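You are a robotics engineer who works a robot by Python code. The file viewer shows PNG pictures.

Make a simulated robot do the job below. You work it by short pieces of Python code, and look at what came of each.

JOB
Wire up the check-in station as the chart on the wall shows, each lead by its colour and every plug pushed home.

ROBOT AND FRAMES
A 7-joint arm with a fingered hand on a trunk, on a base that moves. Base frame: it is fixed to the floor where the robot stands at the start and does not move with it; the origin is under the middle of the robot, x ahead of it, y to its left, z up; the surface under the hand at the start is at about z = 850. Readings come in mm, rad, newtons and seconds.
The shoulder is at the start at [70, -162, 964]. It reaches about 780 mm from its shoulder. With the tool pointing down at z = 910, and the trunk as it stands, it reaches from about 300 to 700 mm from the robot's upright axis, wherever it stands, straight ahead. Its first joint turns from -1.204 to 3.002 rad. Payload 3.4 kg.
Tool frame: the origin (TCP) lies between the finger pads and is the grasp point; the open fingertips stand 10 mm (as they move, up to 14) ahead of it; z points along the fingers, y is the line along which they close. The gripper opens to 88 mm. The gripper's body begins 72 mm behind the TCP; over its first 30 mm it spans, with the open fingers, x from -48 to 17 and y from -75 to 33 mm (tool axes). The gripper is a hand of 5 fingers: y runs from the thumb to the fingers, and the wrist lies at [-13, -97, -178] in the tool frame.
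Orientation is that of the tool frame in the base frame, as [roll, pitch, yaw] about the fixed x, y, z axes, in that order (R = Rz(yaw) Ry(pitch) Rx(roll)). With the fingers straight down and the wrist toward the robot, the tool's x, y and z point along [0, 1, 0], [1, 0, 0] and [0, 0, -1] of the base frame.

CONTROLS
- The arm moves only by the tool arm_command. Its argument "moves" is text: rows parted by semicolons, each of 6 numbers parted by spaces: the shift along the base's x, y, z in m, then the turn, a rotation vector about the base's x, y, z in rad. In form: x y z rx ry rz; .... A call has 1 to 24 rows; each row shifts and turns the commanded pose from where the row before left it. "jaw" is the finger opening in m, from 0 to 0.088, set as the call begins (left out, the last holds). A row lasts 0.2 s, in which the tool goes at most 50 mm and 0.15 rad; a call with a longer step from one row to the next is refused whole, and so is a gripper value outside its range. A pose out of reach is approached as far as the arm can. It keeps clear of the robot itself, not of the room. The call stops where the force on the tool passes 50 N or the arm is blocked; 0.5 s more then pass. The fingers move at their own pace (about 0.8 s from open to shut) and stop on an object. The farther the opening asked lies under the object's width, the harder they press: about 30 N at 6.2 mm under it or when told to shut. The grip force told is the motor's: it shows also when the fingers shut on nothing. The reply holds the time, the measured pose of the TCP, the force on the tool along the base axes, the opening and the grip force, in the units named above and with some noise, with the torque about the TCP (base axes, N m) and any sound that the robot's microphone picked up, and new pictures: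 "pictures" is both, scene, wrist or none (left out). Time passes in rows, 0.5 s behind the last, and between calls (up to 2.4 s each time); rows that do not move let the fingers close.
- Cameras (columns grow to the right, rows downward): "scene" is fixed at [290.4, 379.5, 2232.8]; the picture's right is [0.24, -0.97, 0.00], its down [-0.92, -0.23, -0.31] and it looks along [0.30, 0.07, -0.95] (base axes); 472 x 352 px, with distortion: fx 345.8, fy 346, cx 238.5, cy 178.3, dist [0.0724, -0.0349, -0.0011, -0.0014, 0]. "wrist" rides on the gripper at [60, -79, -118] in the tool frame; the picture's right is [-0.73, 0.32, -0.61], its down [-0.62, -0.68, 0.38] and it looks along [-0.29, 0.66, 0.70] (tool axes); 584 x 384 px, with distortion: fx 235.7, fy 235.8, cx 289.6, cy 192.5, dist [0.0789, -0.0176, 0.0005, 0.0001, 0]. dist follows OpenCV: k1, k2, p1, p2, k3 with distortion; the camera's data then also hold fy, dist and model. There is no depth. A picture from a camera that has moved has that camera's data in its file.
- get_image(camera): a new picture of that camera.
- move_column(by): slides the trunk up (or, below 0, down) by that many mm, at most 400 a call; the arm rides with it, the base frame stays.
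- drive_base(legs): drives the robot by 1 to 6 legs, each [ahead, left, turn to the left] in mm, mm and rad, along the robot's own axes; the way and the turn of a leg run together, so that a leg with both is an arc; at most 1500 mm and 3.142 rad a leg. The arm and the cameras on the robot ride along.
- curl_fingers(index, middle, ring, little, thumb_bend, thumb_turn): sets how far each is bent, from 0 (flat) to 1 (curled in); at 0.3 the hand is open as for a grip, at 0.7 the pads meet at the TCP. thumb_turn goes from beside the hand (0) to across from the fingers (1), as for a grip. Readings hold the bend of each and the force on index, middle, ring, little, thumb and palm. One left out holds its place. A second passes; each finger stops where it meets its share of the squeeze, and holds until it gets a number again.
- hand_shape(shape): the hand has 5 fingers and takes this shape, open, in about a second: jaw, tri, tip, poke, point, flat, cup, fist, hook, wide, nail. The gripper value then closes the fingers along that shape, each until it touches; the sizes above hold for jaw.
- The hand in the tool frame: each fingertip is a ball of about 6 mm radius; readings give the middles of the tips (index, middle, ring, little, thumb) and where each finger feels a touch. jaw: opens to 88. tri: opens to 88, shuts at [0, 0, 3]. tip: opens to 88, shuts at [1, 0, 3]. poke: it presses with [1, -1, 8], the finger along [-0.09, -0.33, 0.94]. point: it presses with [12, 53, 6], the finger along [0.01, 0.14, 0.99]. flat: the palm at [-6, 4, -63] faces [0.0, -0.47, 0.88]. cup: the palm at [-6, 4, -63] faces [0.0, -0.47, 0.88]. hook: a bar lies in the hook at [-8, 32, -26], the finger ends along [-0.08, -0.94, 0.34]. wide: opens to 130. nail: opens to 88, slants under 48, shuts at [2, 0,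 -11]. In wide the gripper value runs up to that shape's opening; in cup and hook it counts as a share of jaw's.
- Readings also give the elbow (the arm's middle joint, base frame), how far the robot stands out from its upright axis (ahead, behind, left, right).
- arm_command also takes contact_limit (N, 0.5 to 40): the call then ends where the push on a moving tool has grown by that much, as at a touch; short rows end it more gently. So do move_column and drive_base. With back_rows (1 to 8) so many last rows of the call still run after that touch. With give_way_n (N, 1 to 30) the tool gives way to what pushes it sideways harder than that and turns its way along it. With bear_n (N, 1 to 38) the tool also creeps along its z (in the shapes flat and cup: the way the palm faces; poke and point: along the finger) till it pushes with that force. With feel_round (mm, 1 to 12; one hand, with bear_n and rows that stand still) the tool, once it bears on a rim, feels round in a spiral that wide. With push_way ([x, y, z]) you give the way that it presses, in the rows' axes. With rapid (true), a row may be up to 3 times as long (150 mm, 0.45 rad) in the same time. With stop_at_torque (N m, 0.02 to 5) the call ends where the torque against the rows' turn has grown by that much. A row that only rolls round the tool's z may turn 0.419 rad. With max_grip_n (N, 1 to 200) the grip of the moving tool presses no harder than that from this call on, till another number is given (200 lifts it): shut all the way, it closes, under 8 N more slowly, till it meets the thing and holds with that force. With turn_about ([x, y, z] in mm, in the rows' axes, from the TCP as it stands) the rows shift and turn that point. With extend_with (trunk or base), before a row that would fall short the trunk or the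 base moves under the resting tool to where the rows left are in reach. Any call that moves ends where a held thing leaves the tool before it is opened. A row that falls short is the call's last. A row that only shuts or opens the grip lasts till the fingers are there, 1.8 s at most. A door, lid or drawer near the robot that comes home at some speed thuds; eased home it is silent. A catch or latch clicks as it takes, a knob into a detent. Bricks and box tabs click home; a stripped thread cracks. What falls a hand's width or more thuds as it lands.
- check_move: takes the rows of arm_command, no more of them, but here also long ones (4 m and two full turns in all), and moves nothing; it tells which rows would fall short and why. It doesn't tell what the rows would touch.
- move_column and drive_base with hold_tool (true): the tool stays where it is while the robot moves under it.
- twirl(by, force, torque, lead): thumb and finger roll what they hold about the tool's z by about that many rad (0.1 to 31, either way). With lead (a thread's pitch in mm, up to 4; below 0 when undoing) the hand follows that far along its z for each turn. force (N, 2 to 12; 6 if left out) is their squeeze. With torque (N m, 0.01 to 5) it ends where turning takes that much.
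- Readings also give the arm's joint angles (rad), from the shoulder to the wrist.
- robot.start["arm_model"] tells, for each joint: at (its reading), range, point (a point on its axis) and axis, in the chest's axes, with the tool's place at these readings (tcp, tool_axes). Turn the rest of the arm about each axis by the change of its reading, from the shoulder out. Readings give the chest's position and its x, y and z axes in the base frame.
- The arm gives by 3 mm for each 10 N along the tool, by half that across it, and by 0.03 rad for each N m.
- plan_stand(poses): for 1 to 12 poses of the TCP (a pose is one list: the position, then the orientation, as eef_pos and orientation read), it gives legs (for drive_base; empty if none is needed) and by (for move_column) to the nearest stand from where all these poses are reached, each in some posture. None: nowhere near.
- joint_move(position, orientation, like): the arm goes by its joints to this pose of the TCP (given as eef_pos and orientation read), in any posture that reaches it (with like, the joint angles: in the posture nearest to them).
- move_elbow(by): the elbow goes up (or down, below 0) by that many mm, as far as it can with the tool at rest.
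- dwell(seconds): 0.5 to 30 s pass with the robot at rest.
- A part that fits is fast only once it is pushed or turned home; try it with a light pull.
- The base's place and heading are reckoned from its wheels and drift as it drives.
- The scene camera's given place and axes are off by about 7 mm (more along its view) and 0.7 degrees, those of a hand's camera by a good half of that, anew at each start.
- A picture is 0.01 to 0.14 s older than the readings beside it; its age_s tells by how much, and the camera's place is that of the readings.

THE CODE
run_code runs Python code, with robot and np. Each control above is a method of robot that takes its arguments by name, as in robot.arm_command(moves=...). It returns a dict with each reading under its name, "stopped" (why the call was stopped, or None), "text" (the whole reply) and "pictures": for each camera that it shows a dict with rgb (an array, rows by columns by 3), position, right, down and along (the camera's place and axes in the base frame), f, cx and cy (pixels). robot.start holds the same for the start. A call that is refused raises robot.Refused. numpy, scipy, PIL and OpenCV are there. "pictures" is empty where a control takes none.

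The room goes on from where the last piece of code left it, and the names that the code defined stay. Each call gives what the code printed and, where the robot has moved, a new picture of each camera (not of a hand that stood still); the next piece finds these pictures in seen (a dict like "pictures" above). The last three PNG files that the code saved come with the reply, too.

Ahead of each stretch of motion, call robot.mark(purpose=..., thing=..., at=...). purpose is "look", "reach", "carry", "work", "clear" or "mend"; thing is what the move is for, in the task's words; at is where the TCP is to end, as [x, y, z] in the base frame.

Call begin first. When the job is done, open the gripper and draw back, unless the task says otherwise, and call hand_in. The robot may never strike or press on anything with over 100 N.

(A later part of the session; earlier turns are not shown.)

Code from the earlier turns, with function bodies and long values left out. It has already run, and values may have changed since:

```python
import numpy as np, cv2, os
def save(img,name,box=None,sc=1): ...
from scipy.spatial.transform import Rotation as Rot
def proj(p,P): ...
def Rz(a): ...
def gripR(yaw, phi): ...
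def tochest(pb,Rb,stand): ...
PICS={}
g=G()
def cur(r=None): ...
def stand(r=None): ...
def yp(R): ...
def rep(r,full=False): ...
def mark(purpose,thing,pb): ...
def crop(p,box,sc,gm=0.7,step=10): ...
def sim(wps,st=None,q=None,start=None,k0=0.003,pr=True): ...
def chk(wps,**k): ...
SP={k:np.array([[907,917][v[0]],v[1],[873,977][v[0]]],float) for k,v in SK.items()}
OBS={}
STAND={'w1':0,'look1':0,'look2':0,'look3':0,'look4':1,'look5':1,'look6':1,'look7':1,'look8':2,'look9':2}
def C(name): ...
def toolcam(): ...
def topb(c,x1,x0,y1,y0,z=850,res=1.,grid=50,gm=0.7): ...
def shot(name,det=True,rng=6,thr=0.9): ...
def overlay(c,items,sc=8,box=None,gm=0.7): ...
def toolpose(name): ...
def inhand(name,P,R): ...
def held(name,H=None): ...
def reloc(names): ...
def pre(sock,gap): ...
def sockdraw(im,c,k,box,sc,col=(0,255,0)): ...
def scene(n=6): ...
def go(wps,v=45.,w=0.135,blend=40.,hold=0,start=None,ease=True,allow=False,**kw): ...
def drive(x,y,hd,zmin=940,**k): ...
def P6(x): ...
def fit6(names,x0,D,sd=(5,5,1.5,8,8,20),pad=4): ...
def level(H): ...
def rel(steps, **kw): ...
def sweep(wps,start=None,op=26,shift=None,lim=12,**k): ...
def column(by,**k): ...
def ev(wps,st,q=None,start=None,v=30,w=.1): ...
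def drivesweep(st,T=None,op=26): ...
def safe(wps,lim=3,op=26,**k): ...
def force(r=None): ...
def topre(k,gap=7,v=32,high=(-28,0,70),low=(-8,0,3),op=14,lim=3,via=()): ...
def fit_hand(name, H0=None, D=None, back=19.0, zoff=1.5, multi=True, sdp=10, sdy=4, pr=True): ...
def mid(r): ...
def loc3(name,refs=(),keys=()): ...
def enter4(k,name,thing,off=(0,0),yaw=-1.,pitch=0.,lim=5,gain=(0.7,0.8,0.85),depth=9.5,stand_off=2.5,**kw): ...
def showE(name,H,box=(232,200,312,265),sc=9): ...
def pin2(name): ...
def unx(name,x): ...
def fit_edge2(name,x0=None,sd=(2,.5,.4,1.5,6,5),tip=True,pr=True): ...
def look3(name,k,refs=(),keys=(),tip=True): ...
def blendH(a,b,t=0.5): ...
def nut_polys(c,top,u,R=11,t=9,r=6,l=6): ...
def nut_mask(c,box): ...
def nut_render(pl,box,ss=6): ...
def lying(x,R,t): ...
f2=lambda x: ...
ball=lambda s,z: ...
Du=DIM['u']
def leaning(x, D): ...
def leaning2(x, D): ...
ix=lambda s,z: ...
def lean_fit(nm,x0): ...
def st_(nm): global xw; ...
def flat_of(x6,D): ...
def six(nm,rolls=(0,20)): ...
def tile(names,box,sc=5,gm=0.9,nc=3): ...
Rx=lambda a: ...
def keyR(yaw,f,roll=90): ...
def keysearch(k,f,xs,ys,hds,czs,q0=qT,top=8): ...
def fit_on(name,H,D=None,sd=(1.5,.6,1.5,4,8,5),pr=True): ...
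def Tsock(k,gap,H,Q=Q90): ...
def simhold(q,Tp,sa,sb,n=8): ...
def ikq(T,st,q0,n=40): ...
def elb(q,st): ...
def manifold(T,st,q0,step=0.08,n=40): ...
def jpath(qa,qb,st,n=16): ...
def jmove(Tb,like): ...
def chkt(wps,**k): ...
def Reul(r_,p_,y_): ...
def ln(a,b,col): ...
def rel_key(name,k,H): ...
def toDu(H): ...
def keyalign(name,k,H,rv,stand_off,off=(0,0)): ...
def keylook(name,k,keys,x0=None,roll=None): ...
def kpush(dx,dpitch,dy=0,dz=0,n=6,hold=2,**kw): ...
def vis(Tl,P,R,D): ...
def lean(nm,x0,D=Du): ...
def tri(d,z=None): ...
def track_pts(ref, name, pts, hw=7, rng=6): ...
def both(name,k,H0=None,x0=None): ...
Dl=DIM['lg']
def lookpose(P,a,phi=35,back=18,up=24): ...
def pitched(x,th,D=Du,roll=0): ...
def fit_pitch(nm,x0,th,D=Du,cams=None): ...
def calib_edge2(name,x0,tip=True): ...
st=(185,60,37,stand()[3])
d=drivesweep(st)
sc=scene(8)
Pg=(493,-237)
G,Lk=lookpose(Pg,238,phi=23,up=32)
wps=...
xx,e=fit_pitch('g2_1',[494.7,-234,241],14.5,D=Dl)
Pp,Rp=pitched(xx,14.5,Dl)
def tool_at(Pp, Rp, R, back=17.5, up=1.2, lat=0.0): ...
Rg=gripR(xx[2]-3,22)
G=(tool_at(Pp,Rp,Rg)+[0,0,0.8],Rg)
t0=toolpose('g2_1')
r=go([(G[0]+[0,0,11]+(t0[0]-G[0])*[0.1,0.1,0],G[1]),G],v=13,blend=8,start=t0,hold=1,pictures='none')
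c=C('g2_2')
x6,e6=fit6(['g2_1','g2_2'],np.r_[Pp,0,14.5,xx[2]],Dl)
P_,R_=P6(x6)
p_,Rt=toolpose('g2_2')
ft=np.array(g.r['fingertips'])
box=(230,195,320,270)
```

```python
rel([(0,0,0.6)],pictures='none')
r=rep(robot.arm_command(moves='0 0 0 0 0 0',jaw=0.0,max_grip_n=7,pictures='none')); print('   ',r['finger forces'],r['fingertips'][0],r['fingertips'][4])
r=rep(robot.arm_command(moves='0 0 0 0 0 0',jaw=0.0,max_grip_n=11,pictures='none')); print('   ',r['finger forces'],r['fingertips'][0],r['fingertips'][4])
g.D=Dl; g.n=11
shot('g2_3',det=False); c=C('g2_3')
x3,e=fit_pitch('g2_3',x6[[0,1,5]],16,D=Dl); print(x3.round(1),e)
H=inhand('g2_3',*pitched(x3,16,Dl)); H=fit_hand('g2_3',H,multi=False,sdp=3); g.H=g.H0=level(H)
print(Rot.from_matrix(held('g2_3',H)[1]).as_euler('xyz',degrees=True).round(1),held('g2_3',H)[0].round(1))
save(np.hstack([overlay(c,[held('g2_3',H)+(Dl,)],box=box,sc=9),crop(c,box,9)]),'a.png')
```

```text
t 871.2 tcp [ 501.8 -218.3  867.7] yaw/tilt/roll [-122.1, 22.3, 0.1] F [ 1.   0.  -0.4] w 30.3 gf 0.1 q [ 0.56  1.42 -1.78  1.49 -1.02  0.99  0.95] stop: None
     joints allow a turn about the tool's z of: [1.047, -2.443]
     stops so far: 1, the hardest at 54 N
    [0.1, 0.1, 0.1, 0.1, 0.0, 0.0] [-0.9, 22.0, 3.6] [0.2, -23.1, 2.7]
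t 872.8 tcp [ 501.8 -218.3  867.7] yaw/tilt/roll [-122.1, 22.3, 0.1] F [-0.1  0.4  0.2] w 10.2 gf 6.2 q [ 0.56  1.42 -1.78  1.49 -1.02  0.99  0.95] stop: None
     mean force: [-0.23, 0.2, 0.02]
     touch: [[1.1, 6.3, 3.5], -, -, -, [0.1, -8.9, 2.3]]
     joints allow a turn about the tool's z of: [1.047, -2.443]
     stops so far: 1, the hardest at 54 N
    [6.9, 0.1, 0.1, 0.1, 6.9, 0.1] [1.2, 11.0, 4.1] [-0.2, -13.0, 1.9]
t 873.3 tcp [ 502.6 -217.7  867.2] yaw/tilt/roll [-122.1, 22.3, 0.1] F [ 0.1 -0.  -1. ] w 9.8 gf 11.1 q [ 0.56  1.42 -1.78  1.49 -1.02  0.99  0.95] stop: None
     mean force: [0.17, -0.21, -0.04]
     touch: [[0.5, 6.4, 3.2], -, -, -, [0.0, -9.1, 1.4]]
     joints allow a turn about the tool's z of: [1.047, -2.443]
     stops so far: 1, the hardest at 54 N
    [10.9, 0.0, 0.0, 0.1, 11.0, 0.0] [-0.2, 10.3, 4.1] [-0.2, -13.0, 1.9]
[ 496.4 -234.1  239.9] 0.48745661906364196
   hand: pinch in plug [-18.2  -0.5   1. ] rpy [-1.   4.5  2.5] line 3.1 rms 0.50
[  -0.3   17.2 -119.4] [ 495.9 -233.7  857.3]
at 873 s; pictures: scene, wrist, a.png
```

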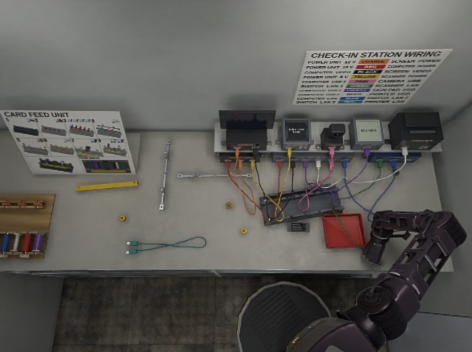

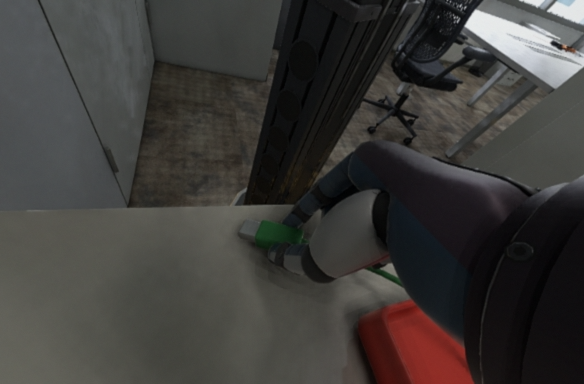

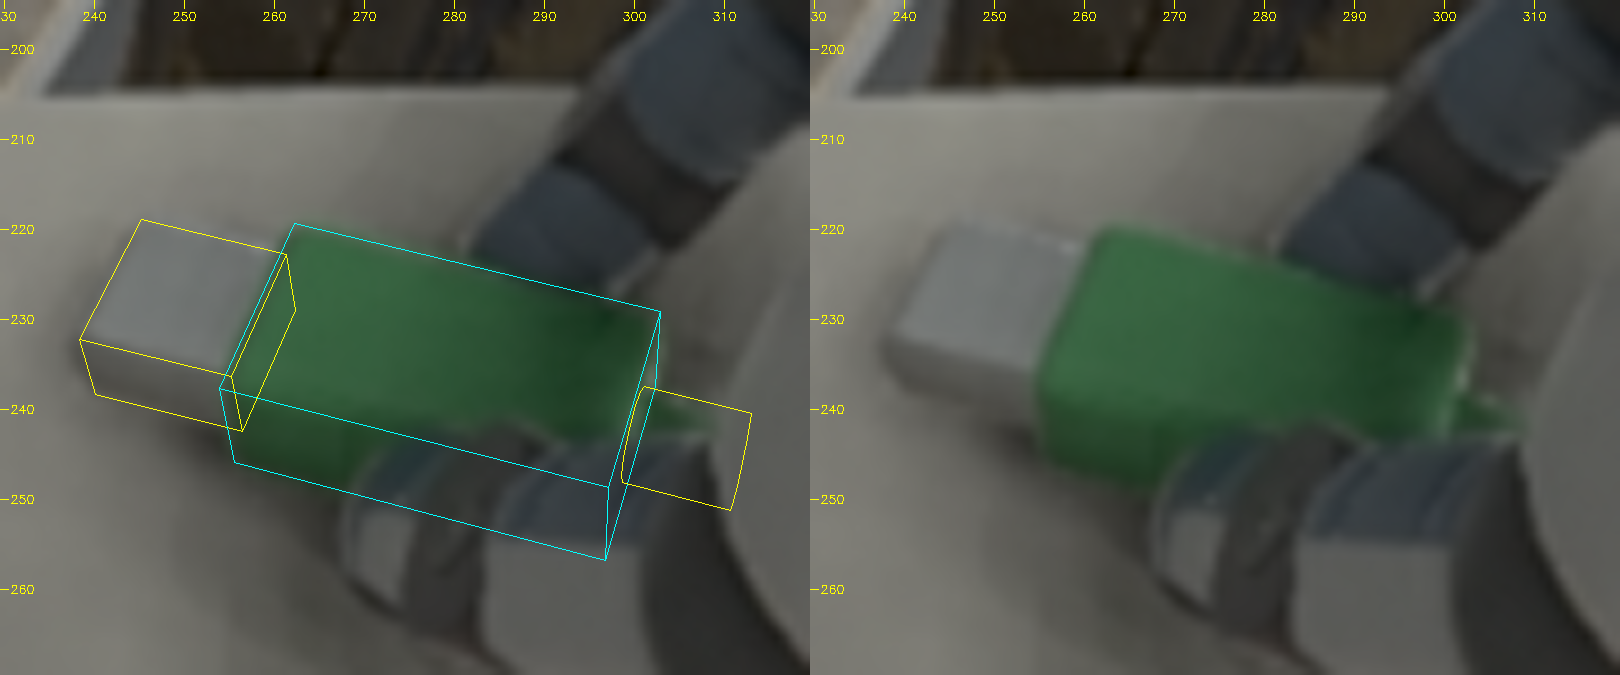

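```python
He=calib_edge2('g2_3',[-18.2,-0.5,1.0,-1,4.5,2.5])
p1,R1=cur(); st2=(185,405,41,stand()[3])
w1=[(p1+[6,6,55],gripR(236,22)),(np.array([555,-212,1005.]),gripR(192,23)),(np.array([675,-280,1045.]),gripR(125,25))]
q,_,_=sim(w1); sweep(w1,op=14,lim=30); print(chk(w1)); drivesweep(st2,w1[-1],op=14)
pc,Rc=tochest(*w1[-1],stand()); Rn=Rz(np.radians(st2[2])); s=(Rn@pc+[st2[0],st2[1],st2[3]],Rn@Rc); print(s[0].round(),yp(s[1]),np.linalg.norm(s[0]-[870,-274,875]).round())
for tilt in (25,30,36):
    T=(SP['scLAN']+[-20,0,2],gripR(-3,tilt))
    w2=[(np.array([745,75,1070.]),gripR(65,28)),(np.array([810,57,1050.]),gripR(0,tilt)),(T[0]+[-25,0,5],T[1]),T]
    print(tilt); sim(w2,st=st2,q=q,start=s)
```

```text
edge g2_3 51 [-18.6  -0.5   1.   -1.    4.5   2.5] +- [0.1 0.  0.  0.  0.  0.1] med 0.47 px
   [ 509. -212.  922.] err 0.0 marg 0.33 [ 0.64  1.56 -1.72  1.64 -1.05  1.09  1.03] elbow [ 530. -267. 1315.] low 1272.0
   [ 555. -212. 1005.] err 0.0 marg 0.27 [ 0.67  1.8  -1.68  1.54 -0.5   1.14  1.2 ] elbow [ 495. -292. 1372.] low 1315.0
   [ 675. -280. 1045.] err 0.0 marg 0.24 [ 0.71  1.83 -1.87  1.15  0.27  1.04  1.57] elbow [ 483. -298. 1377.] low 1371.0
   clearance: {'tray': (25, 11, [503.0, -218.0, 867.0])}
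every row is in reach
   drive: clearance (88, 'rwall', 26, [675.0, -280.0, 1045.0]) base x max 187 hand [[675.0, -280.0, 1045.0], [693.0, -74.0, 1045.0], [702.0, 104.0, 1045.0]]
[ 702.  104. 1045.] (np.float64(129.2), np.float64(25.0), np.float64(-0.0)) 447.0
25
   [ 745.   75. 1070.] err 0.0 marg 0.37 [ 1.07  2.13 -1.92  1.69  0.85  0.01  1.69] elbow [ 426.   36. 1401.] low 1377.0
   [ 810.   57. 1050.] err 0.0 marg 0.17 [ 1.67  1.82 -2.12  1.59  0.72 -1.24  2.55] elbow [ 505.   65. 1321.] low 1319.0
   [876.  57. 978.] err 0.0 marg 0.17 [ 1.39  1.37 -2.34  1.02  1.09 -0.84  2.68] elbow [ 597.  155. 1307.] low 1307.0
   [901.  57. 973.] err 0.0 marg 0.25 [ 1.25  1.25 -2.27  0.78  1.28 -0.77  2.53] elbow [ 611.  183. 1286.] low 1286.0
30
   [ 745.   75. 1070.] err 0.0 marg 0.37 [ 1.07  2.13 -1.92  1.69  0.85  0.01  1.69] elbow [ 426.   36. 1401.] low 1377.0
   [ 810.   57. 1050.] err 0.0 marg 0.17 [ 1.83  1.88 -2.24  1.64  0.59 -1.25  2.61] elbow [ 491.   59. 1306.] low 1301.0
   [876.  57. 978.] err 0.0 marg 0.08 [ 1.47  1.38 -2.47  1.09  0.97 -0.81  2.89] elbow [ 596.  152. 1312.] low 1307.0
   [901.  57. 973.] err 0.0 marg 0.13 [ 1.29  1.28 -2.33  0.87  1.12 -0.74  2.75] elbow [ 608.  176. 1292.] low 1292.0
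36
   [ 745.   75. 1070.] err 0.0 marg 0.37 [ 1.07  2.13 -1.92  1.69  0.85  0.01  1.69] elbow [ 426.   36. 1401.] low 1377.0
   [ 810.   57. 1050.] err 0.0 marg 0.15 [ 2.02  1.98 -2.35  1.69  0.43 -1.26  2.63] elbow [ 471.   54. 1279.] low 1273.0
   [876.  57. 978.] err 33.3 marg 0.00 [ 1.45  1.39 -2.47  1.15  0.79 -0.81  3.  ] elbow [ 592.  147. 1311.] low 1281.0
   [901.  57. 973.] err 26.9 marg 0.00 [ 1.24  1.31 -2.28  0.96  0.9  -0.74  2.99] elbow [ 602.  166. 1292.] low 1292.0
at 873 s; pictures: scene, wrist
```

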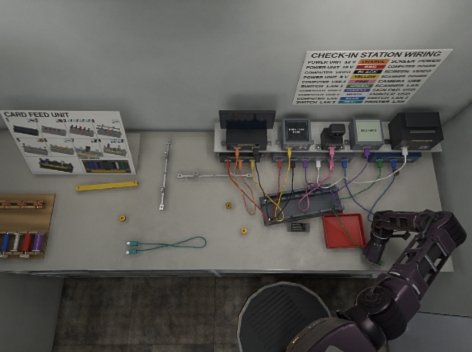

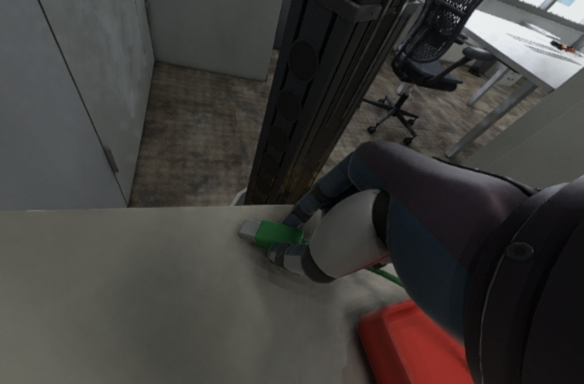

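```python
def tryst(st2,Tb,q,tilts=(25,31,38),k='scLAN'):
    pc,Rc=tochest(*Tb,stand()); Rn=Rz(np.radians(st2[2])); s=(Rn@pc+[st2[0],st2[1],st2[3]],Rn@Rc); out=[]
    for tilt in tilts:
        T=(SP[k]+[-20,0,2],gripR(-3,tilt))
        w2=[(np.array([745,75,1060.]),gripR(60,28)),(np.array([820,57,1030.]),gripR(0,tilt)),(T[0]+[-25,0,5],T[1]),T]
        o=ev(w2,st2,q=q,start=s); out.append('%d: e%.0f m%.2f q4 %.2f'%(tilt,max(a[0] for a in o),min(a[1] for a in o),o[-1][3][3]))
    print(st2,s[0].round(),out)
for st2 in [(186,440,36,1340),(186,420,33,1340),(186,400,30,1340),(186,450,30,1340),(186,460,36,1290),(186,470,36,1240)]: tryst(st2,w1[-1],q)
```

```text
(186, 440, 36, 1340) [ 675.   95. 1044.] ['25: e0 m0.24 q4 0.60', '31: e0 m0.08 q4 0.75', '38: e49 m0.00 q4 1.07']
(186, 420, 33, 1340) [ 656.   49. 1044.] ['25: e0 m0.27 q4 0.68', '31: e0 m0.15 q4 0.81', '38: e28 m0.00 q4 1.12']
(186, 400, 30, 1340) [ 636.    5. 1044.] ['25: e0 m0.20 q4 0.72', '31: e0 m0.17 q4 0.84', '38: e19 m0.00 q4 1.14']
(186, 450, 30, 1340) [ 636.   55. 1044.] ['25: e0 m0.32 q4 0.45', '31: e0 m0.26 q4 0.65', '38: e8 m0.00 q4 0.78']
(186, 460, 36, 1290) [675. 115. 994.] ['25: e0 m0.32 q4 0.74', '31: e0 m0.35 q4 0.87', '38: e0 m0.14 q4 0.98']
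(186, 470, 36, 1240) [675. 125. 944.] ['25: e0 m0.25 q4 0.85', '31: e0 m0.36 q4 0.97', '38: e0 m0.30 q4 1.07']
at 873 s; pictures: none, as the robot has not moved
```

```python
st2=(186,455,35,stand()[3])
w1=[(p1+[6,6,55],gripR(236,22)),(np.array([555,-212,1020.]),gripR(195,23)),(np.array([690,-300,1125.]),gripR(120,25))]
q,_,_=sim(w1); safe(w1,op=14); drivesweep(st2,w1[-1],op=14)
mark('carry','green plug to SCANNER LAN',SP['scLAN']+[-20,0,2])
go(w1,v=40,w=0.125,pictures='none')
print(g.r['finger forces'],g.r['fingertips'][0],g.r['fingertips'][4])
shot('g2_4',det=False); Ha=fit_hand('g2_4',g.H0,multi=False); He=fit_edge2('g2_4')
save(showE('g2_4',He),'a.png'); sc=scene(4); save(topb(sc,950,440,200,-520,res=0.6,z=880),'b.png')
```

```text
[ 509. -212.  922.] err 0.0 marg 0.33 [ 0.64  1.56 -1.72  1.64 -1.05  1.09  1.03] elbow [ 530. -267. 1315.] low 1272.0
   [ 555. -212. 1020.] err 0.0 marg 0.23 [ 0.68  1.83 -1.64  1.57 -0.56  1.19  1.22] elbow [ 490. -294. 1380.] low 1315.0
   [ 690. -300. 1125.] err 0.0 marg 0.16 [ 0.68  1.98 -1.67  1.16  0.13  1.1   1.8 ] elbow [ 459. -302. 1416.] low 1380.0
   clearance: all over 12
   drive: clearance (71, 'rwall', 26, [690.0, -300.0, 1125.0]) base x max 186 hand [[690.0, -300.0, 1125.0], [685.0, -95.0, 1125.0], [683.0, 81.0, 1125.0]]
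t 878.4 tcp [ 690.9 -300.3 1124.8] yaw/tilt/roll [120.5, 24.9, -0.2] F [-0.7 -1.  -0.8] w 9.7 gf 11.1 q [ 0.78  2.   -1.7   1.18  0.04  1.09  1.84] stop: None
     touch: [[0.2, 7.5, 3.1], -, -, -, [0.8, -9.3, 2.2]]
     joints allow a turn about the tool's z of: [1.745, -0.175]
     stops so far: 1, the hardest at 54 N
[11.1, 0.0, 0.0, 0.0, 11.2, 0.0] [-0.2, 10.3, 4.1] [-0.2, -13.0, 1.9]
   hand: pinch in plug [-18.7  -0.    1.9] rpy [1.2 4.4 1.3] line 3.1 rms 0.64
   edge2 g2_4 55 [-18.1  -1.4  -0.9  -0.7   3.4   2. ] +- [0.2 0.4 0.6 1.4 1.1 0.7] med 0.16 px
at 879 s; pictures: scene, wrist, a.png, b.png
```

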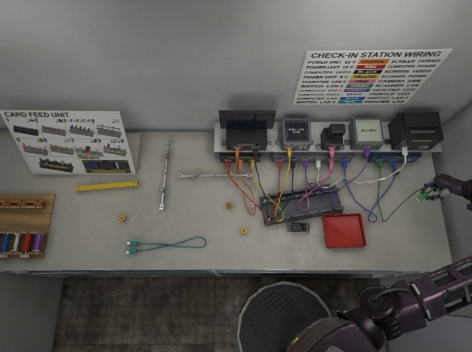

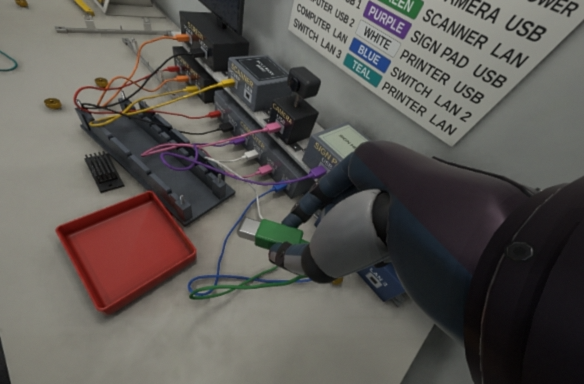

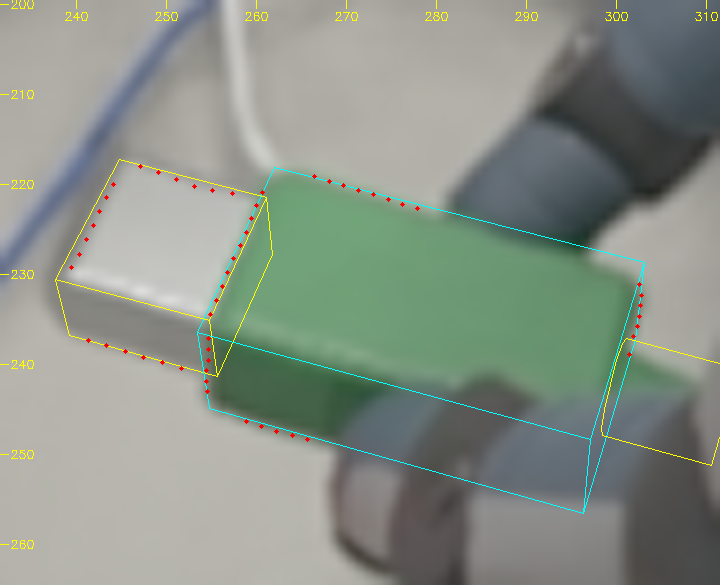

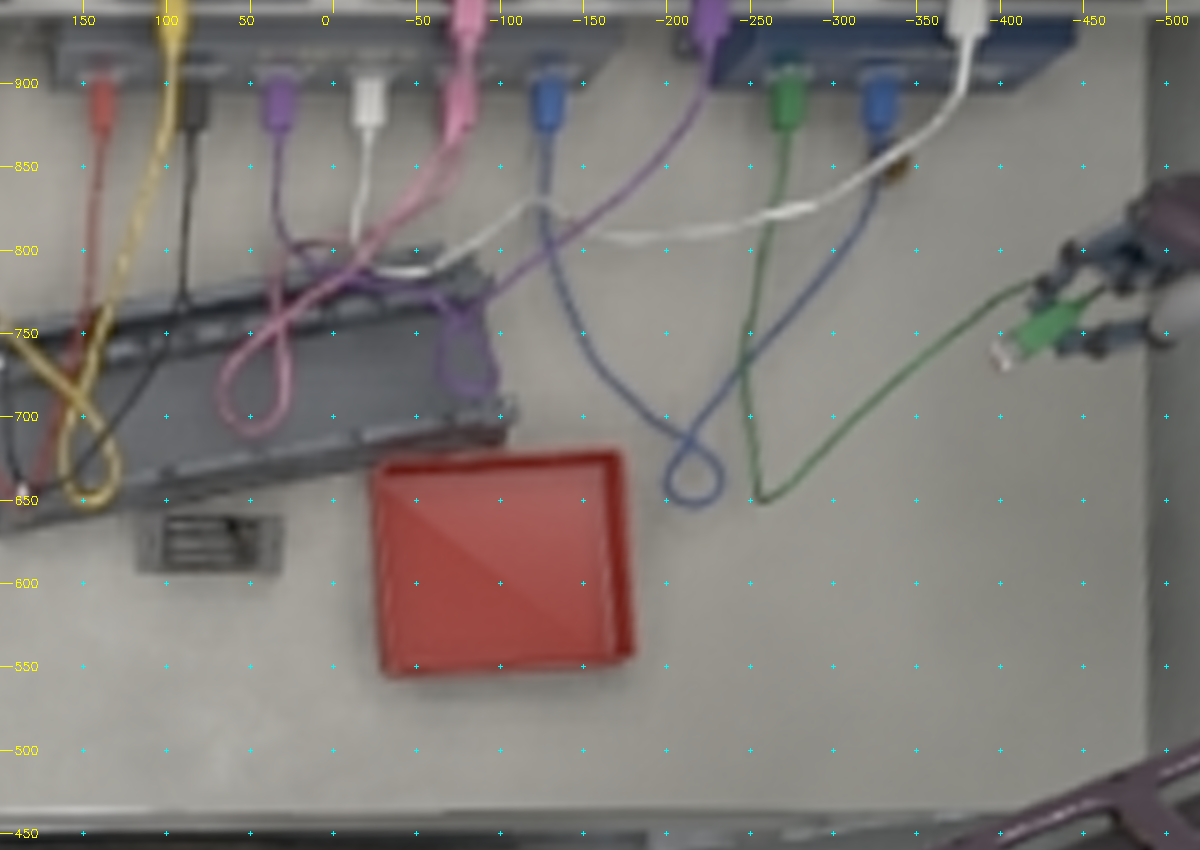

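```python
drive(*st2[:3],contact_limit=5)
shot('g2_5',rng=12); Ha=fit_hand('g2_5',g.H0,multi=False)
sc=scene(4); save(topb(sc,950,440,300,-420,res=0.6,z=900),'b.png')
```

```text
t 887.0 tcp [ 684.    80.5 1124.1] yaw/tilt/roll [118.5, 24.8, -0.2] F [-0.   1.   0.2] w 9.7 gf 11.0 q [ 0.78  2.   -1.7   1.18  0.04  1.09  1.84] stop: None
     touch: [[0.2, 6.6, 3.0], -, -, -, [0.5, -8.8, 3.0]]
     stops so far: 1, the hardest at 54 N
   stand [ 191.7  463.4   34.7 1343.2]
g2_5  PU19(-2.2,3.0|0.70) PU12(-2.2,1.2|0.36) PU5(-1.8,2.8|0.53) USB3(-6.0,12.0|0.29) cLAN(0.0,12.0|0.53) sPOW(-2.0,1.2|0.60) sVID(-1.8,1.8|0.57)
   hand: pinch in plug [-18.6  -0.2   2.6] rpy [-0.7 -1.8  2.3] line 3.8 rms 1.06
at 887 s; pictures: scene, wrist, b.png
```

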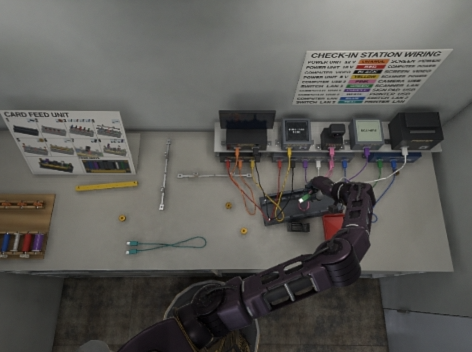

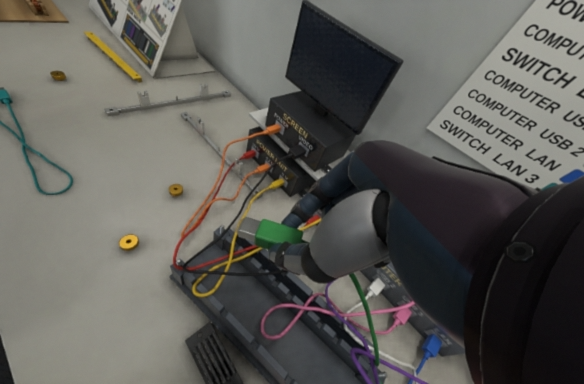

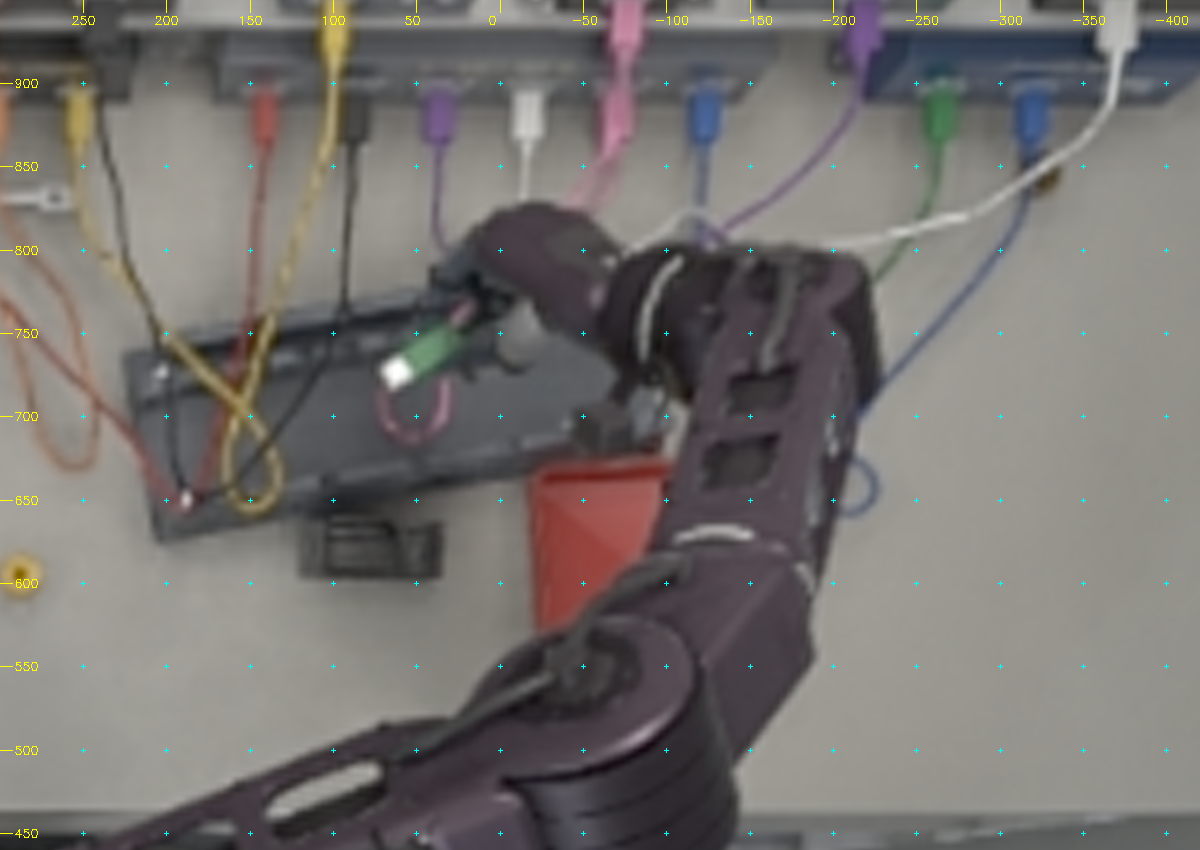

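```python
column(-90)
w2=[(np.array([745,72,1050.]),gripR(60,28)),(np.array([815,57,1035.]),gripR(-2,32))]
T=(SP['scLAN']+[-20,0,2],gripR(-3,33))
sim(w2+[(T[0]+[-25,0,5],T[1]),T]); safe(w2,op=14)
go(w2,v=40,w=0.13,hold=1,pictures='none')
shot('g2_6',rng=10); Ha=fit_hand('g2_6',g.H0,multi=False); He=fit_edge2('g2_6')
save(showE('g2_6',He),'a.png')
```

```text
t 889.2 tcp [ 685.4   80.1 1036.7] yaw/tilt/roll [118.5, 24.8, -0.3] F [ 0.6  0.3 -0.2] w 9.7 gf 11.0 q [ 0.78  2.   -1.69  1.18  0.04  1.09  1.84] stop: None
     touch: [[0.6, 7.7, 2.7], -, -, -, [-0.2, -9.2, 3.5]]
     stops so far: 1, the hardest at 54 N
   [ 745.   72. 1050.] err 0.0 marg 0.28 [ 0.65  2.16 -1.58  1.63  0.41  0.15  2.33] elbow [ 422.   96. 1371.] low 1318.0
   [ 815.   57. 1035.] err 0.0 marg 0.32 [ 0.58  1.86 -1.17  1.62  0.85 -1.05  2.68] elbow [ 492.  107. 1311.] low 1311.0
   [876.  57. 978.] err 0.0 marg 0.32 [ 0.6   1.55 -1.09  1.22  0.78 -1.02  2.55] elbow [ 539.  133. 1235.] low 1235.0
   [901.  57. 973.] err 0.0 marg 0.40 [ 0.65  1.44 -1.05  1.04  0.75 -1.01  2.42] elbow [ 554.  150. 1211.] low 1211.0
   clearance: all over 12
t 893.4 tcp [ 815.7   58.9 1032.2] yaw/tilt/roll [-2.1, 31.7, 0.1] F [ 0.5 -0.3  0. ] w 9.6 gf 11.2 q [ 0.59  1.86 -1.16  1.65  0.84 -1.08  2.7 ] stop: None
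     touch: [[1.7, 6.8, 3.8], -, -, -, [1.6, -8.4, 2.4]]
     joints allow a turn about the tool's z of: [1.745, -1.571]
     stops so far: 1, the hardest at 54 N
g2_6  cVID(2.2,8.0|0.29) USB1(3.3,8.5|0.40) USB2(-8.5,-10.0|0.20) USB3(5.5,10.0|0.19) cLAN(7.2,10.0|0.21) scPOW(1.8,4.8|0.43) scLAN(2.5,4.2|0.96) cam(5.5,4.2|0.31) sign(8.0,4.0|0.44)
   hand: pinch in plug [-18.9   0.4   1.7] rpy [1.2 3.7 2. ] line 5.0 rms 0.83
   edge2 g2_6 50 [-17.1  -4.5  -6.6  -1.3  -0.5   3.6] +- [0.3 0.4 0.7 1.4 1.5 1. ] med 0.21 px
at 893 s; pictures: scene, wrist, a.png
```

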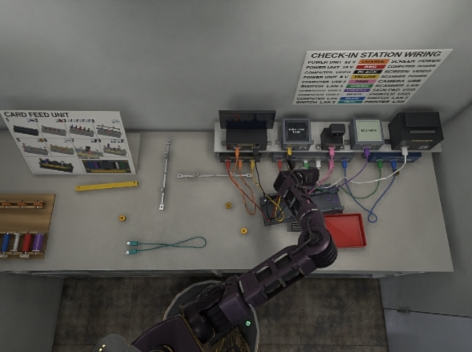

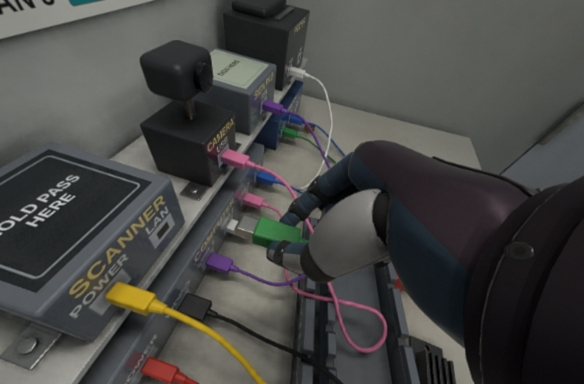

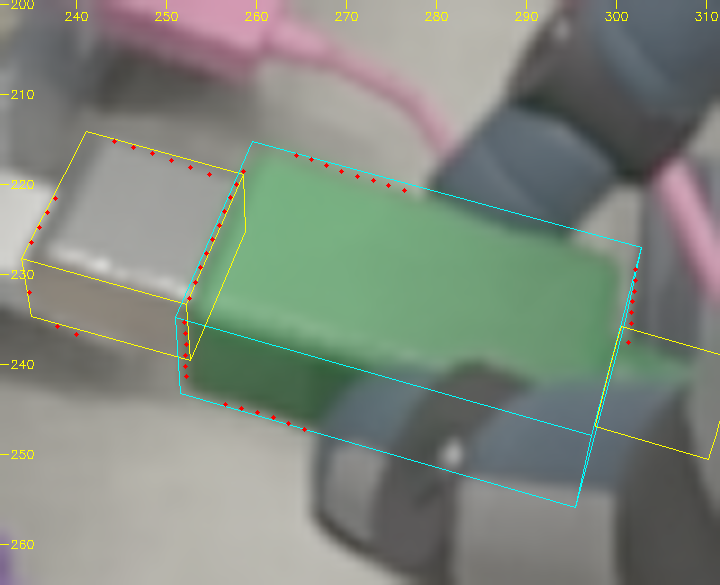

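```python
def plugpts(name,refs,sd=(5,6,.2,1,2,2)):
    out={}
    for a,Dr in refs:
        x,e=fit6([name],np.r_[SP[a]-[1,0,0],0,0,0],dict(Dr,tl=0.5),sd=sd,pad=3); P_,R_=P6(x); cen=P_-R_[:,0]*Dr['L']*0.25
        print('   ',a,(x[:3]-SP[a]).round(1),x[3:].round(1),round(e,2))
        if e<1.0: SP[a+'_c']=SP[a]-[0.9+Dr['L']*0.25,0,0]; out[a+'_c']=proj(C(name),cen)[0]
    return out
print(OBS['g2_6'].keys()); reloc(['g2_6'])
o=plugpts('g2_6',(('USB1',Du),('cam',Du),('sign',Du),('USB3',Du)),sd=(3,3,.2,1,2,2))
print(stand())
c=C('g2_6'); box=(90,90,330,330); im=crop(c,box,4)
for k in ('scLAN','scPOW','cam','sign','USB1','prLAN'): sockdraw(im,c,k,box,4)
save(im,'a.png')
```

```text
dict_keys(['scLAN'])
   odo 2.75 [14.6 -2.5  0. ] rms 0.10
    USB1 [-1.8  0.2 -0. ] [ 0.2 -0.3 -1.1] 0.56
    cam [-1.2 -0.3 -0. ] [-0.2 -0.9 -1.6] 0.91
    sign [-1.7  0.2 -0. ] [-0.1 -0.8 -0.2] 0.93
    USB3 [-1.5 -0.1 -0. ] [ 0.2 -0.2 -1.1] 0.58
(np.float64(189.26902420695353), np.float64(462.8775682885723), np.float64(34.73067488852762), 1249.8)
at 893 s; pictures: a.png
```

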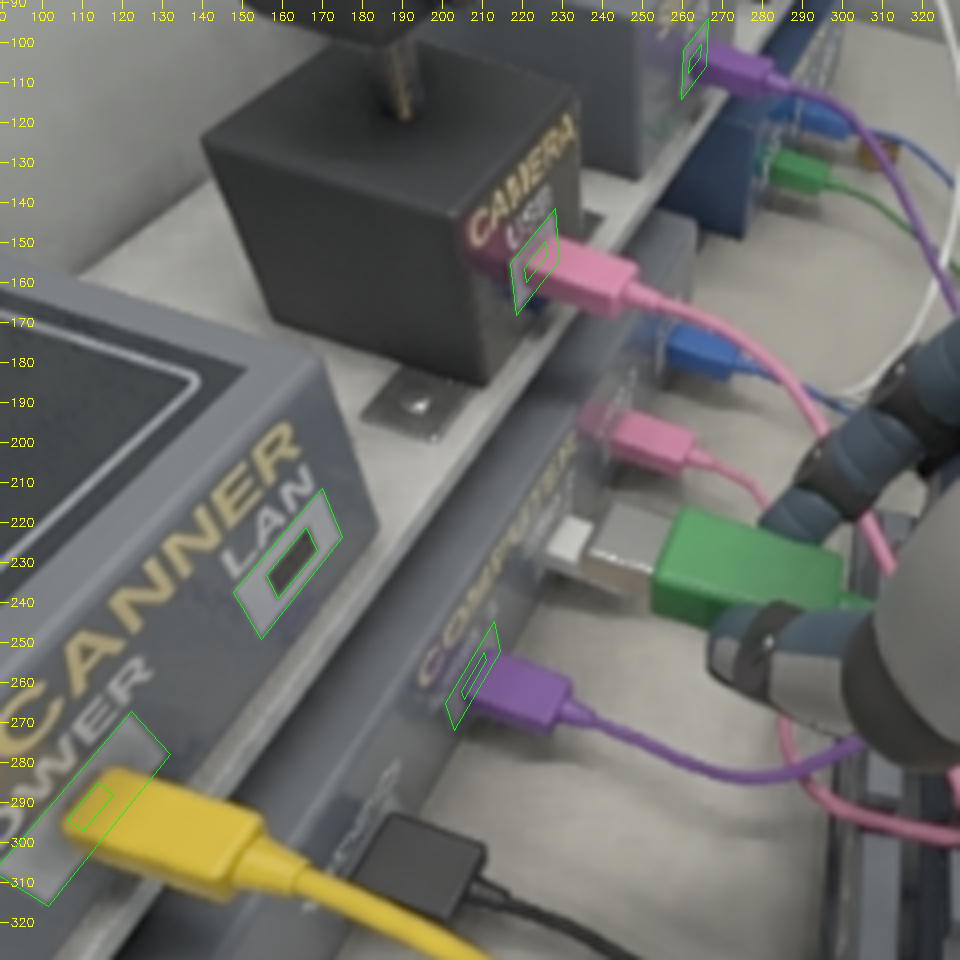

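```python
g.H=level(Ha); g.H0=g.H
Tp=pre('scLAN',7); mark('carry','green plug to SCANNER LAN',Tp[0])
sim([(Tp[0]+[-35,0,28],Tp[1]),(Tp[0]+[-10,0,3],Tp[1]),Tp,(Tp[0]+[20,0,0],Tp[1])])
topre('scLAN',gap=7,high=(-35,0,28),low=(-10,0,3))
g.ex=np.array([-18.6,-0.3,1.2,-1,3,2.5])
im=look3('g2_7','scLAN',keys=('scLAN',),refs=(('cam',Du),)); print(OBS['g2_7'].keys(),g.r['fingertips'][0],g.r['fingertips'][4]); save(np.hstack([im,overlay(C('g2_7'),[held('g2_7',g.Ha)+(Dl,)],box=(225,195,320,265),sc=9)]),'a.png')
```

```text
[ 845.   56. 1003.] err 0.0 marg 0.18 [ 0.59  1.73 -1.22  1.49  0.69 -0.97  2.83] elbow [ 510.  113. 1275.] low 1275.0
   [870.  56. 978.] err 0.0 marg 0.18 [ 0.61  1.6  -1.2   1.31  0.68 -0.94  2.76] elbow [ 529.  126. 1243.] low 1243.0
   [880.  56. 975.] err 0.0 marg 0.24 [ 0.62  1.56 -1.18  1.25  0.68 -0.94  2.72] elbow [ 534.  131. 1234.] low 1234.0
   [900.  56. 975.] err 0.0 marg 0.29 [ 0.66  1.49 -1.15  1.12  0.69 -0.93  2.61] elbow [ 545.  142. 1218.] low 1218.0
   pre [880.   56.1 974.9] (np.float64(-2.0), np.float64(38.7), np.float64(0.1))
   clearance: {'scanner': (10, 16, [901.0, 56.0, 975.0])}
t 895.2 tcp [880.9  56.4 974.3] yaw/tilt/roll [-1.8, 38.8, 0.3] F [ 0.3 -0.9  0.3] w 9.6 gf 11.1 q [ 0.6   1.58 -1.16  1.29  0.67 -0.96  2.74] stop: None
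     touch: [[2.5, 6.4, 4.7], -, -, -, [1.7, -9.6, 3.8]]
     joints allow a turn about the tool's z of: [1.222, -1.047]
     stops so far: 1, the hardest at 54 N
   loc2 g2_7 0 [0.3 0.  0. ] [ 0.    0.01 -0.01] rms 0.10
   hand: pinch in plug [-18.9   0.8   1.3] rpy [0.1 6.6 0.9] line 5.0 rms 0.82
   edge2 g2_7 49 [-18.   -1.3  -1.8  -1.1   4.8   1.3] +- [0.3 0.4 0.7 1.4 1.2 0.9] med 0.27 px
   own socket px (array([-0.5,  0. ]), np.float64(0.89))
   area tip-sock [-6.5 -0.4 -1.1] normal 0.2 [ 0.4  2.7 -0.9]
   edge tip-sock [-7.3  1.9  2.9] normal 0.2 [-0.9  1.  -0.5]
   pinch-sock [-37.2   0.7   1.6] tcp fused-read [-0.3 -0.2  0.5]
dict_keys([]) [2.0, 10.1, 4.4] [0.9, -12.7, 2.5]
at 895 s; pictures: scene, wrist, a.png
```

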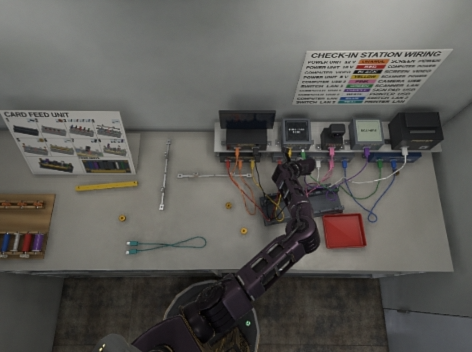

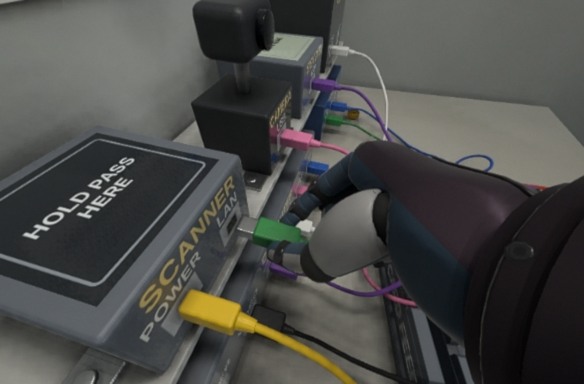

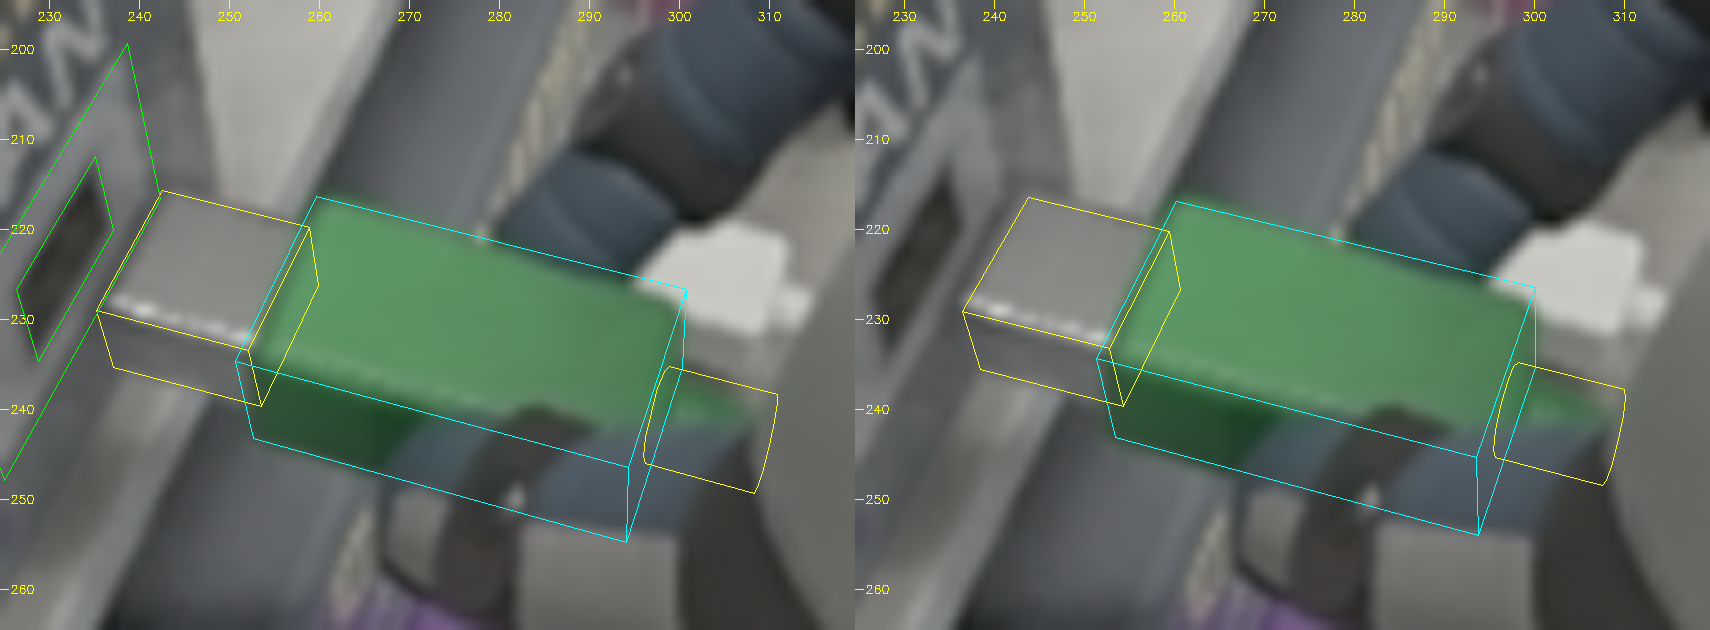

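```python
from skimage import measure if False else None
```

```text
Traceback (most recent call last):
  File "code562", line 1
    from skimage import measure if False else None
                                ^^
SyntaxError: invalid syntax
at 895 s; pictures: none, as the robot has not moved
```

```python
ims=[]
for nm in ('g2_3','g2_4','g2_6','g2_7'):
    I=PICS[nm]['rgb'].astype(float); gr=(I[...,1]-(I[...,0]+I[...,2])/2)/(I.sum(2)/3+5)
    cc=dict(toolcam()); cc['rgb']=np.repeat(np.clip(gr*400,0,255)[...,None],3,2).astype(np.uint8)
    cr=dict(cc); cr['rgb']=PICS[nm]['rgb']
    ims.append(np.vstack([crop(cc,(232,208,310,256),6),crop(cr,(232,208,310,256),6)]))
save(np.hstack(ims),'a.png')
```

```text
at 895 s; pictures: a.png
```

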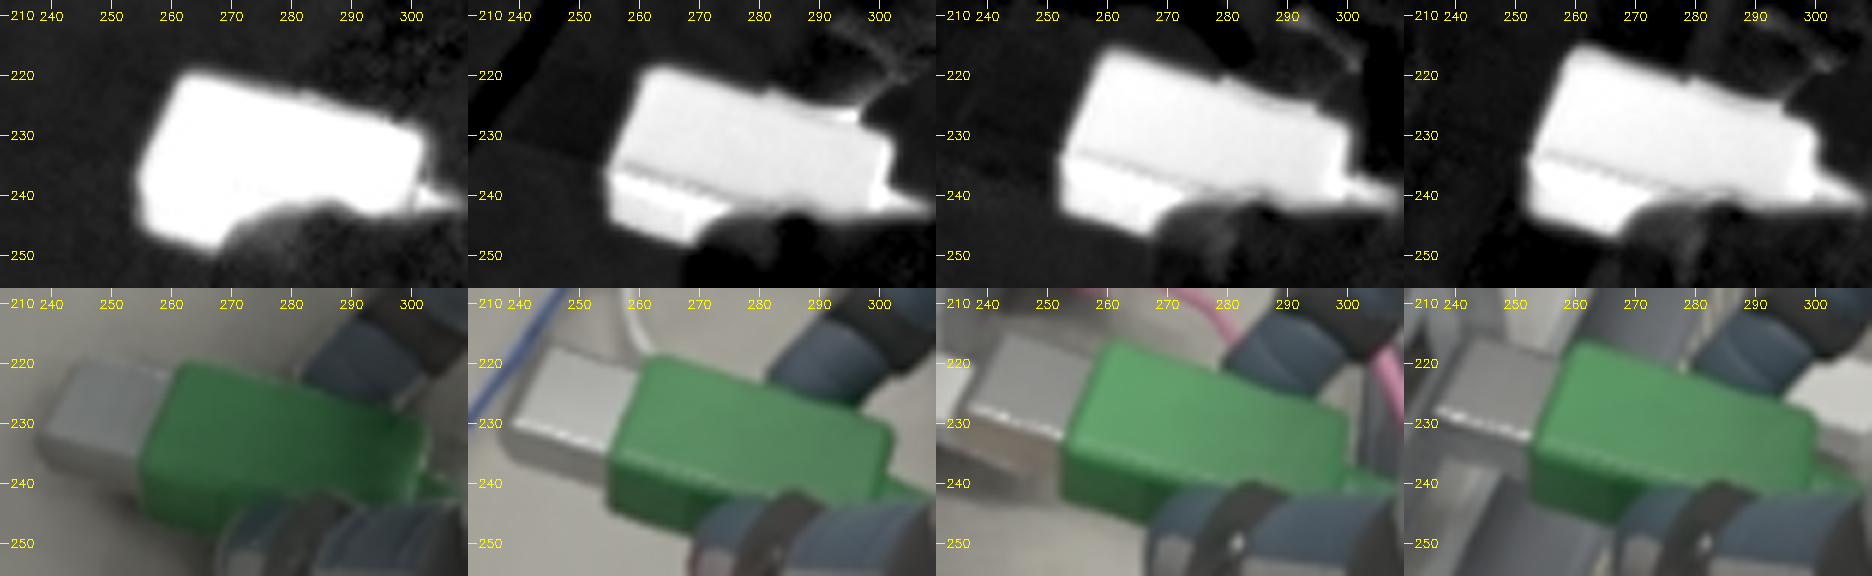

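```python
def chroma(name,vec=(-.5,1,-.5),k=4.):
    nm=name+'_c'; PICS[nm]=dict(PICS[name]); STAND[nm]=STAND[name]; I=PICS[name]['rgb'].astype(float)
    v=np.clip(40+k*(I@np.array(vec)),0,255); PICS[nm]['rgb']=np.repeat(v[...,None],3,2).astype(np.asarray(PICS[name]['rgb']).dtype); return nm
B_l,xc_l=g.B,g.x_cal
n3=chroma('g2_3'); Hc=calib_edge2(n3,[-18.2,-0.5,1.0,-1,4.5,2.5],tip=False); ims=[showE(n3,Hc,sc=6)]
for nm in ('g2_4','g2_5','g2_6','g2_7'):
    n_=chroma(nm); Hc=fit_edge2(n_,x0=[-18.6,-0.3,1,-1,2,2.5],sd=(1,.5,.3,1.5,6,3),tip=False); print('    ',mid(PICS[nm]['r'])[0].round(1))
    if nm in('g2_4','g2_7'): ims.append(showE(n_,Hc,sc=6))
P,R=held('g2_7',Hc); d=P+R[:,0]*g.D['tl']-SP['scLAN']; print(d.round(1),Rot.from_matrix(R).as_euler('xyz',degrees=True).round(1))
ims.append(showE('g2_7',Hc,sc=6))
save(np.hstack(ims),'a.png')
```

```text
edge g2_3_c 36 [-18.3  -0.5   1.   -1.    4.5   2.5] +- [0.1 0.  0.  0.1 0.1 0.1] med 0.69 px
   edge2 g2_4_c 36 [-18.6  -0.2   1.2  -1.5   1.9   3.8] +- [0.1 0.3 0.4 1.5 1.6 0.9] med 0.09 px
     [-0.2 -1.1  3. ]
   edge2 g2_5_c 35 [-18.4  -0.6   1.2  -1.    0.1   4.3] +- [0.1 0.2 0.4 1.4 1.5 0.9] med 0.09 px
     [ 0.2 -1.3  2.6]
   edge2 g2_6_c 36 [-18.5  -0.4   0.8  -1.4  -0.5   2.6] +- [0.1 0.2 0.3 1.5 1.5 0.9] med 0.07 px
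     [ 1.4 -1.   3.4]
   edge2 g2_7_c 35 [-18.5   0.1   0.8  -1.1   0.2   3.6] +- [0.1 0.2 0.3 1.4 1.6 0.9] med 0.07 px
     [ 1.4 -1.4  3.4]
[-6.8  1.7  2.8] [-1.  -3.6  1.8]
at 895 s; pictures: a.png
```

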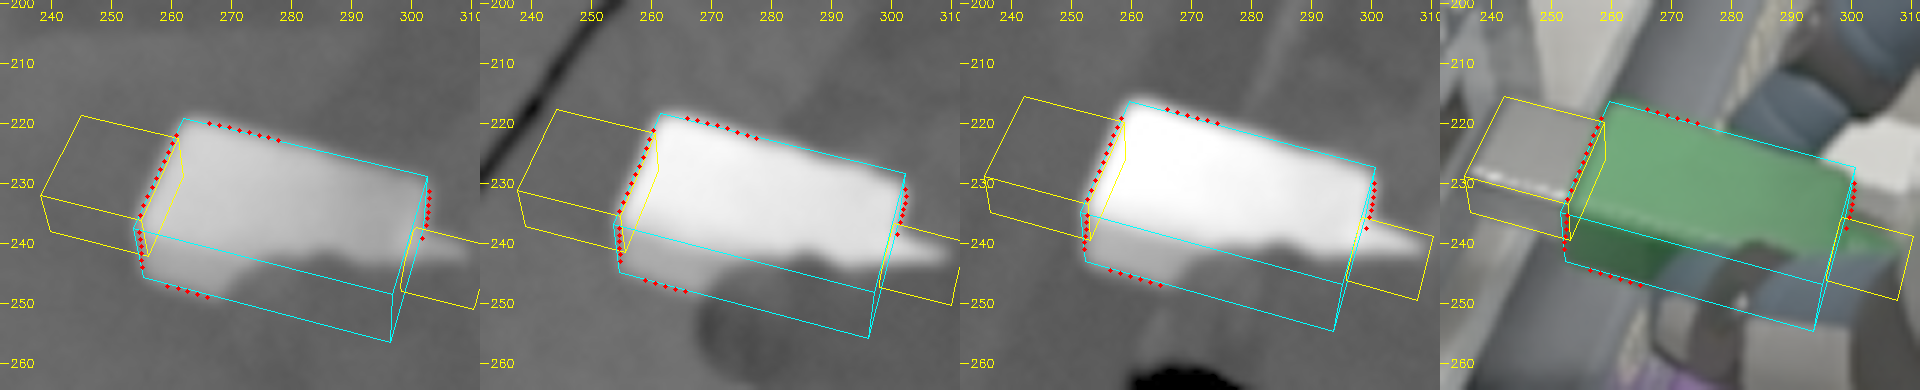

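```python
g.H=blendH(g.Ha,Hc,0.8)
enter4('scLAN','g2_7','green plug into SCANNER LAN',off=(0.2,0.4),yaw=-0.5,pitch=0,lim=4.5,gain=(0,.7,.7),depth=8,stand_off=4.0,pictures='none')
def lookc(name,k,vec=(-.5,1,-.5),refs=(),keys=(),kk=4.,sd=(1.5,.5,.3,1.5,6,3)):
    shot(name,det=False); n=loc3(name,refs,keys); n_=chroma(name,vec,kk); Hc=fit_edge2(n_,sd=sd,tip=False); g.Hc=Hc
    P,R=held(name,Hc); d=P+R[:,0]*g.D['tl']-SP[k]; print('   [%d refs] tip-sock'%n,d.round(1),'normal %.1f'%(0.862*d[1]-0.507*d[2]),Rot.from_matrix(R).as_euler('xyz',degrees=True).round(1),'pinch',(pin2(name)-SP[k]).round(1),'tcp fused-read',(toolpose(name)[0]-cur()[0]).round(1))
    box=(222,195,317,265); im=showE(name,Hc,box=box,sc=9); sockdraw(im,C(name),k,box,9); return np.hstack([im,crop(C(name),box,9)])
save(lookc('g2_8','scLAN',refs=(('cam',Du),)),'a.png'); print(force(), g.snap)
```

```text
corr [ 6.8 -1.1 -1.6] [ 0.   1.6 -1.2]
t 897.4 tcp [887.5  54.7 975. ] yaw/tilt/roll [-3.0, 37.1, 0.3] F [-2.8 -0.2  0. ] w 9.6 gf 10.9 q [ 0.62  1.54 -1.13  1.22  0.7  -0.98  2.65] stop: stopped in row 8: the force on the tool changed by as much as was asked; the commanded pose now lies on the row's line, as far along as the tool got
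     touch: [[1.5, 6.8, 3.0], -, -, -, [0.4, -9.0, 1.7]]
     joints allow a turn about the tool's z of: [1.047, -1.047]
     stops so far: 1, the hardest at 54 N
     stopped in row 8: the force on the tool changed by as much as was asked; the commanded pose now lies on the row's line, as far along as the tool got
    [11.0, 0.0, 0.0, 0.1, 10.7, 0.0] [-0.9, 9.9, 3.5] [0.9, -12.7, 2.5]
   loc2 g2_8 0 [ 0.  -0.1  0.1] [0. 0. 0.] rms 0.03
   edge2 g2_8_c 32 [-18.9   0.    0.9  -0.7   2.7  -1.2] +- [0.1 0.3 0.3 1.4 1.7 1.2] med 0.05 px
   [1 refs] tip-sock [-0.9 -2.7 -0. ] normal -2.3 [-0.3  0.6 -4.1] pinch [-31.6  -0.3   1.2] tcp fused-read [ 0.2  0.3 -0.1]
[-2.78476079 -0.15845292  0.        ] False
at 897 s; pictures: scene, wrist, a.png
```

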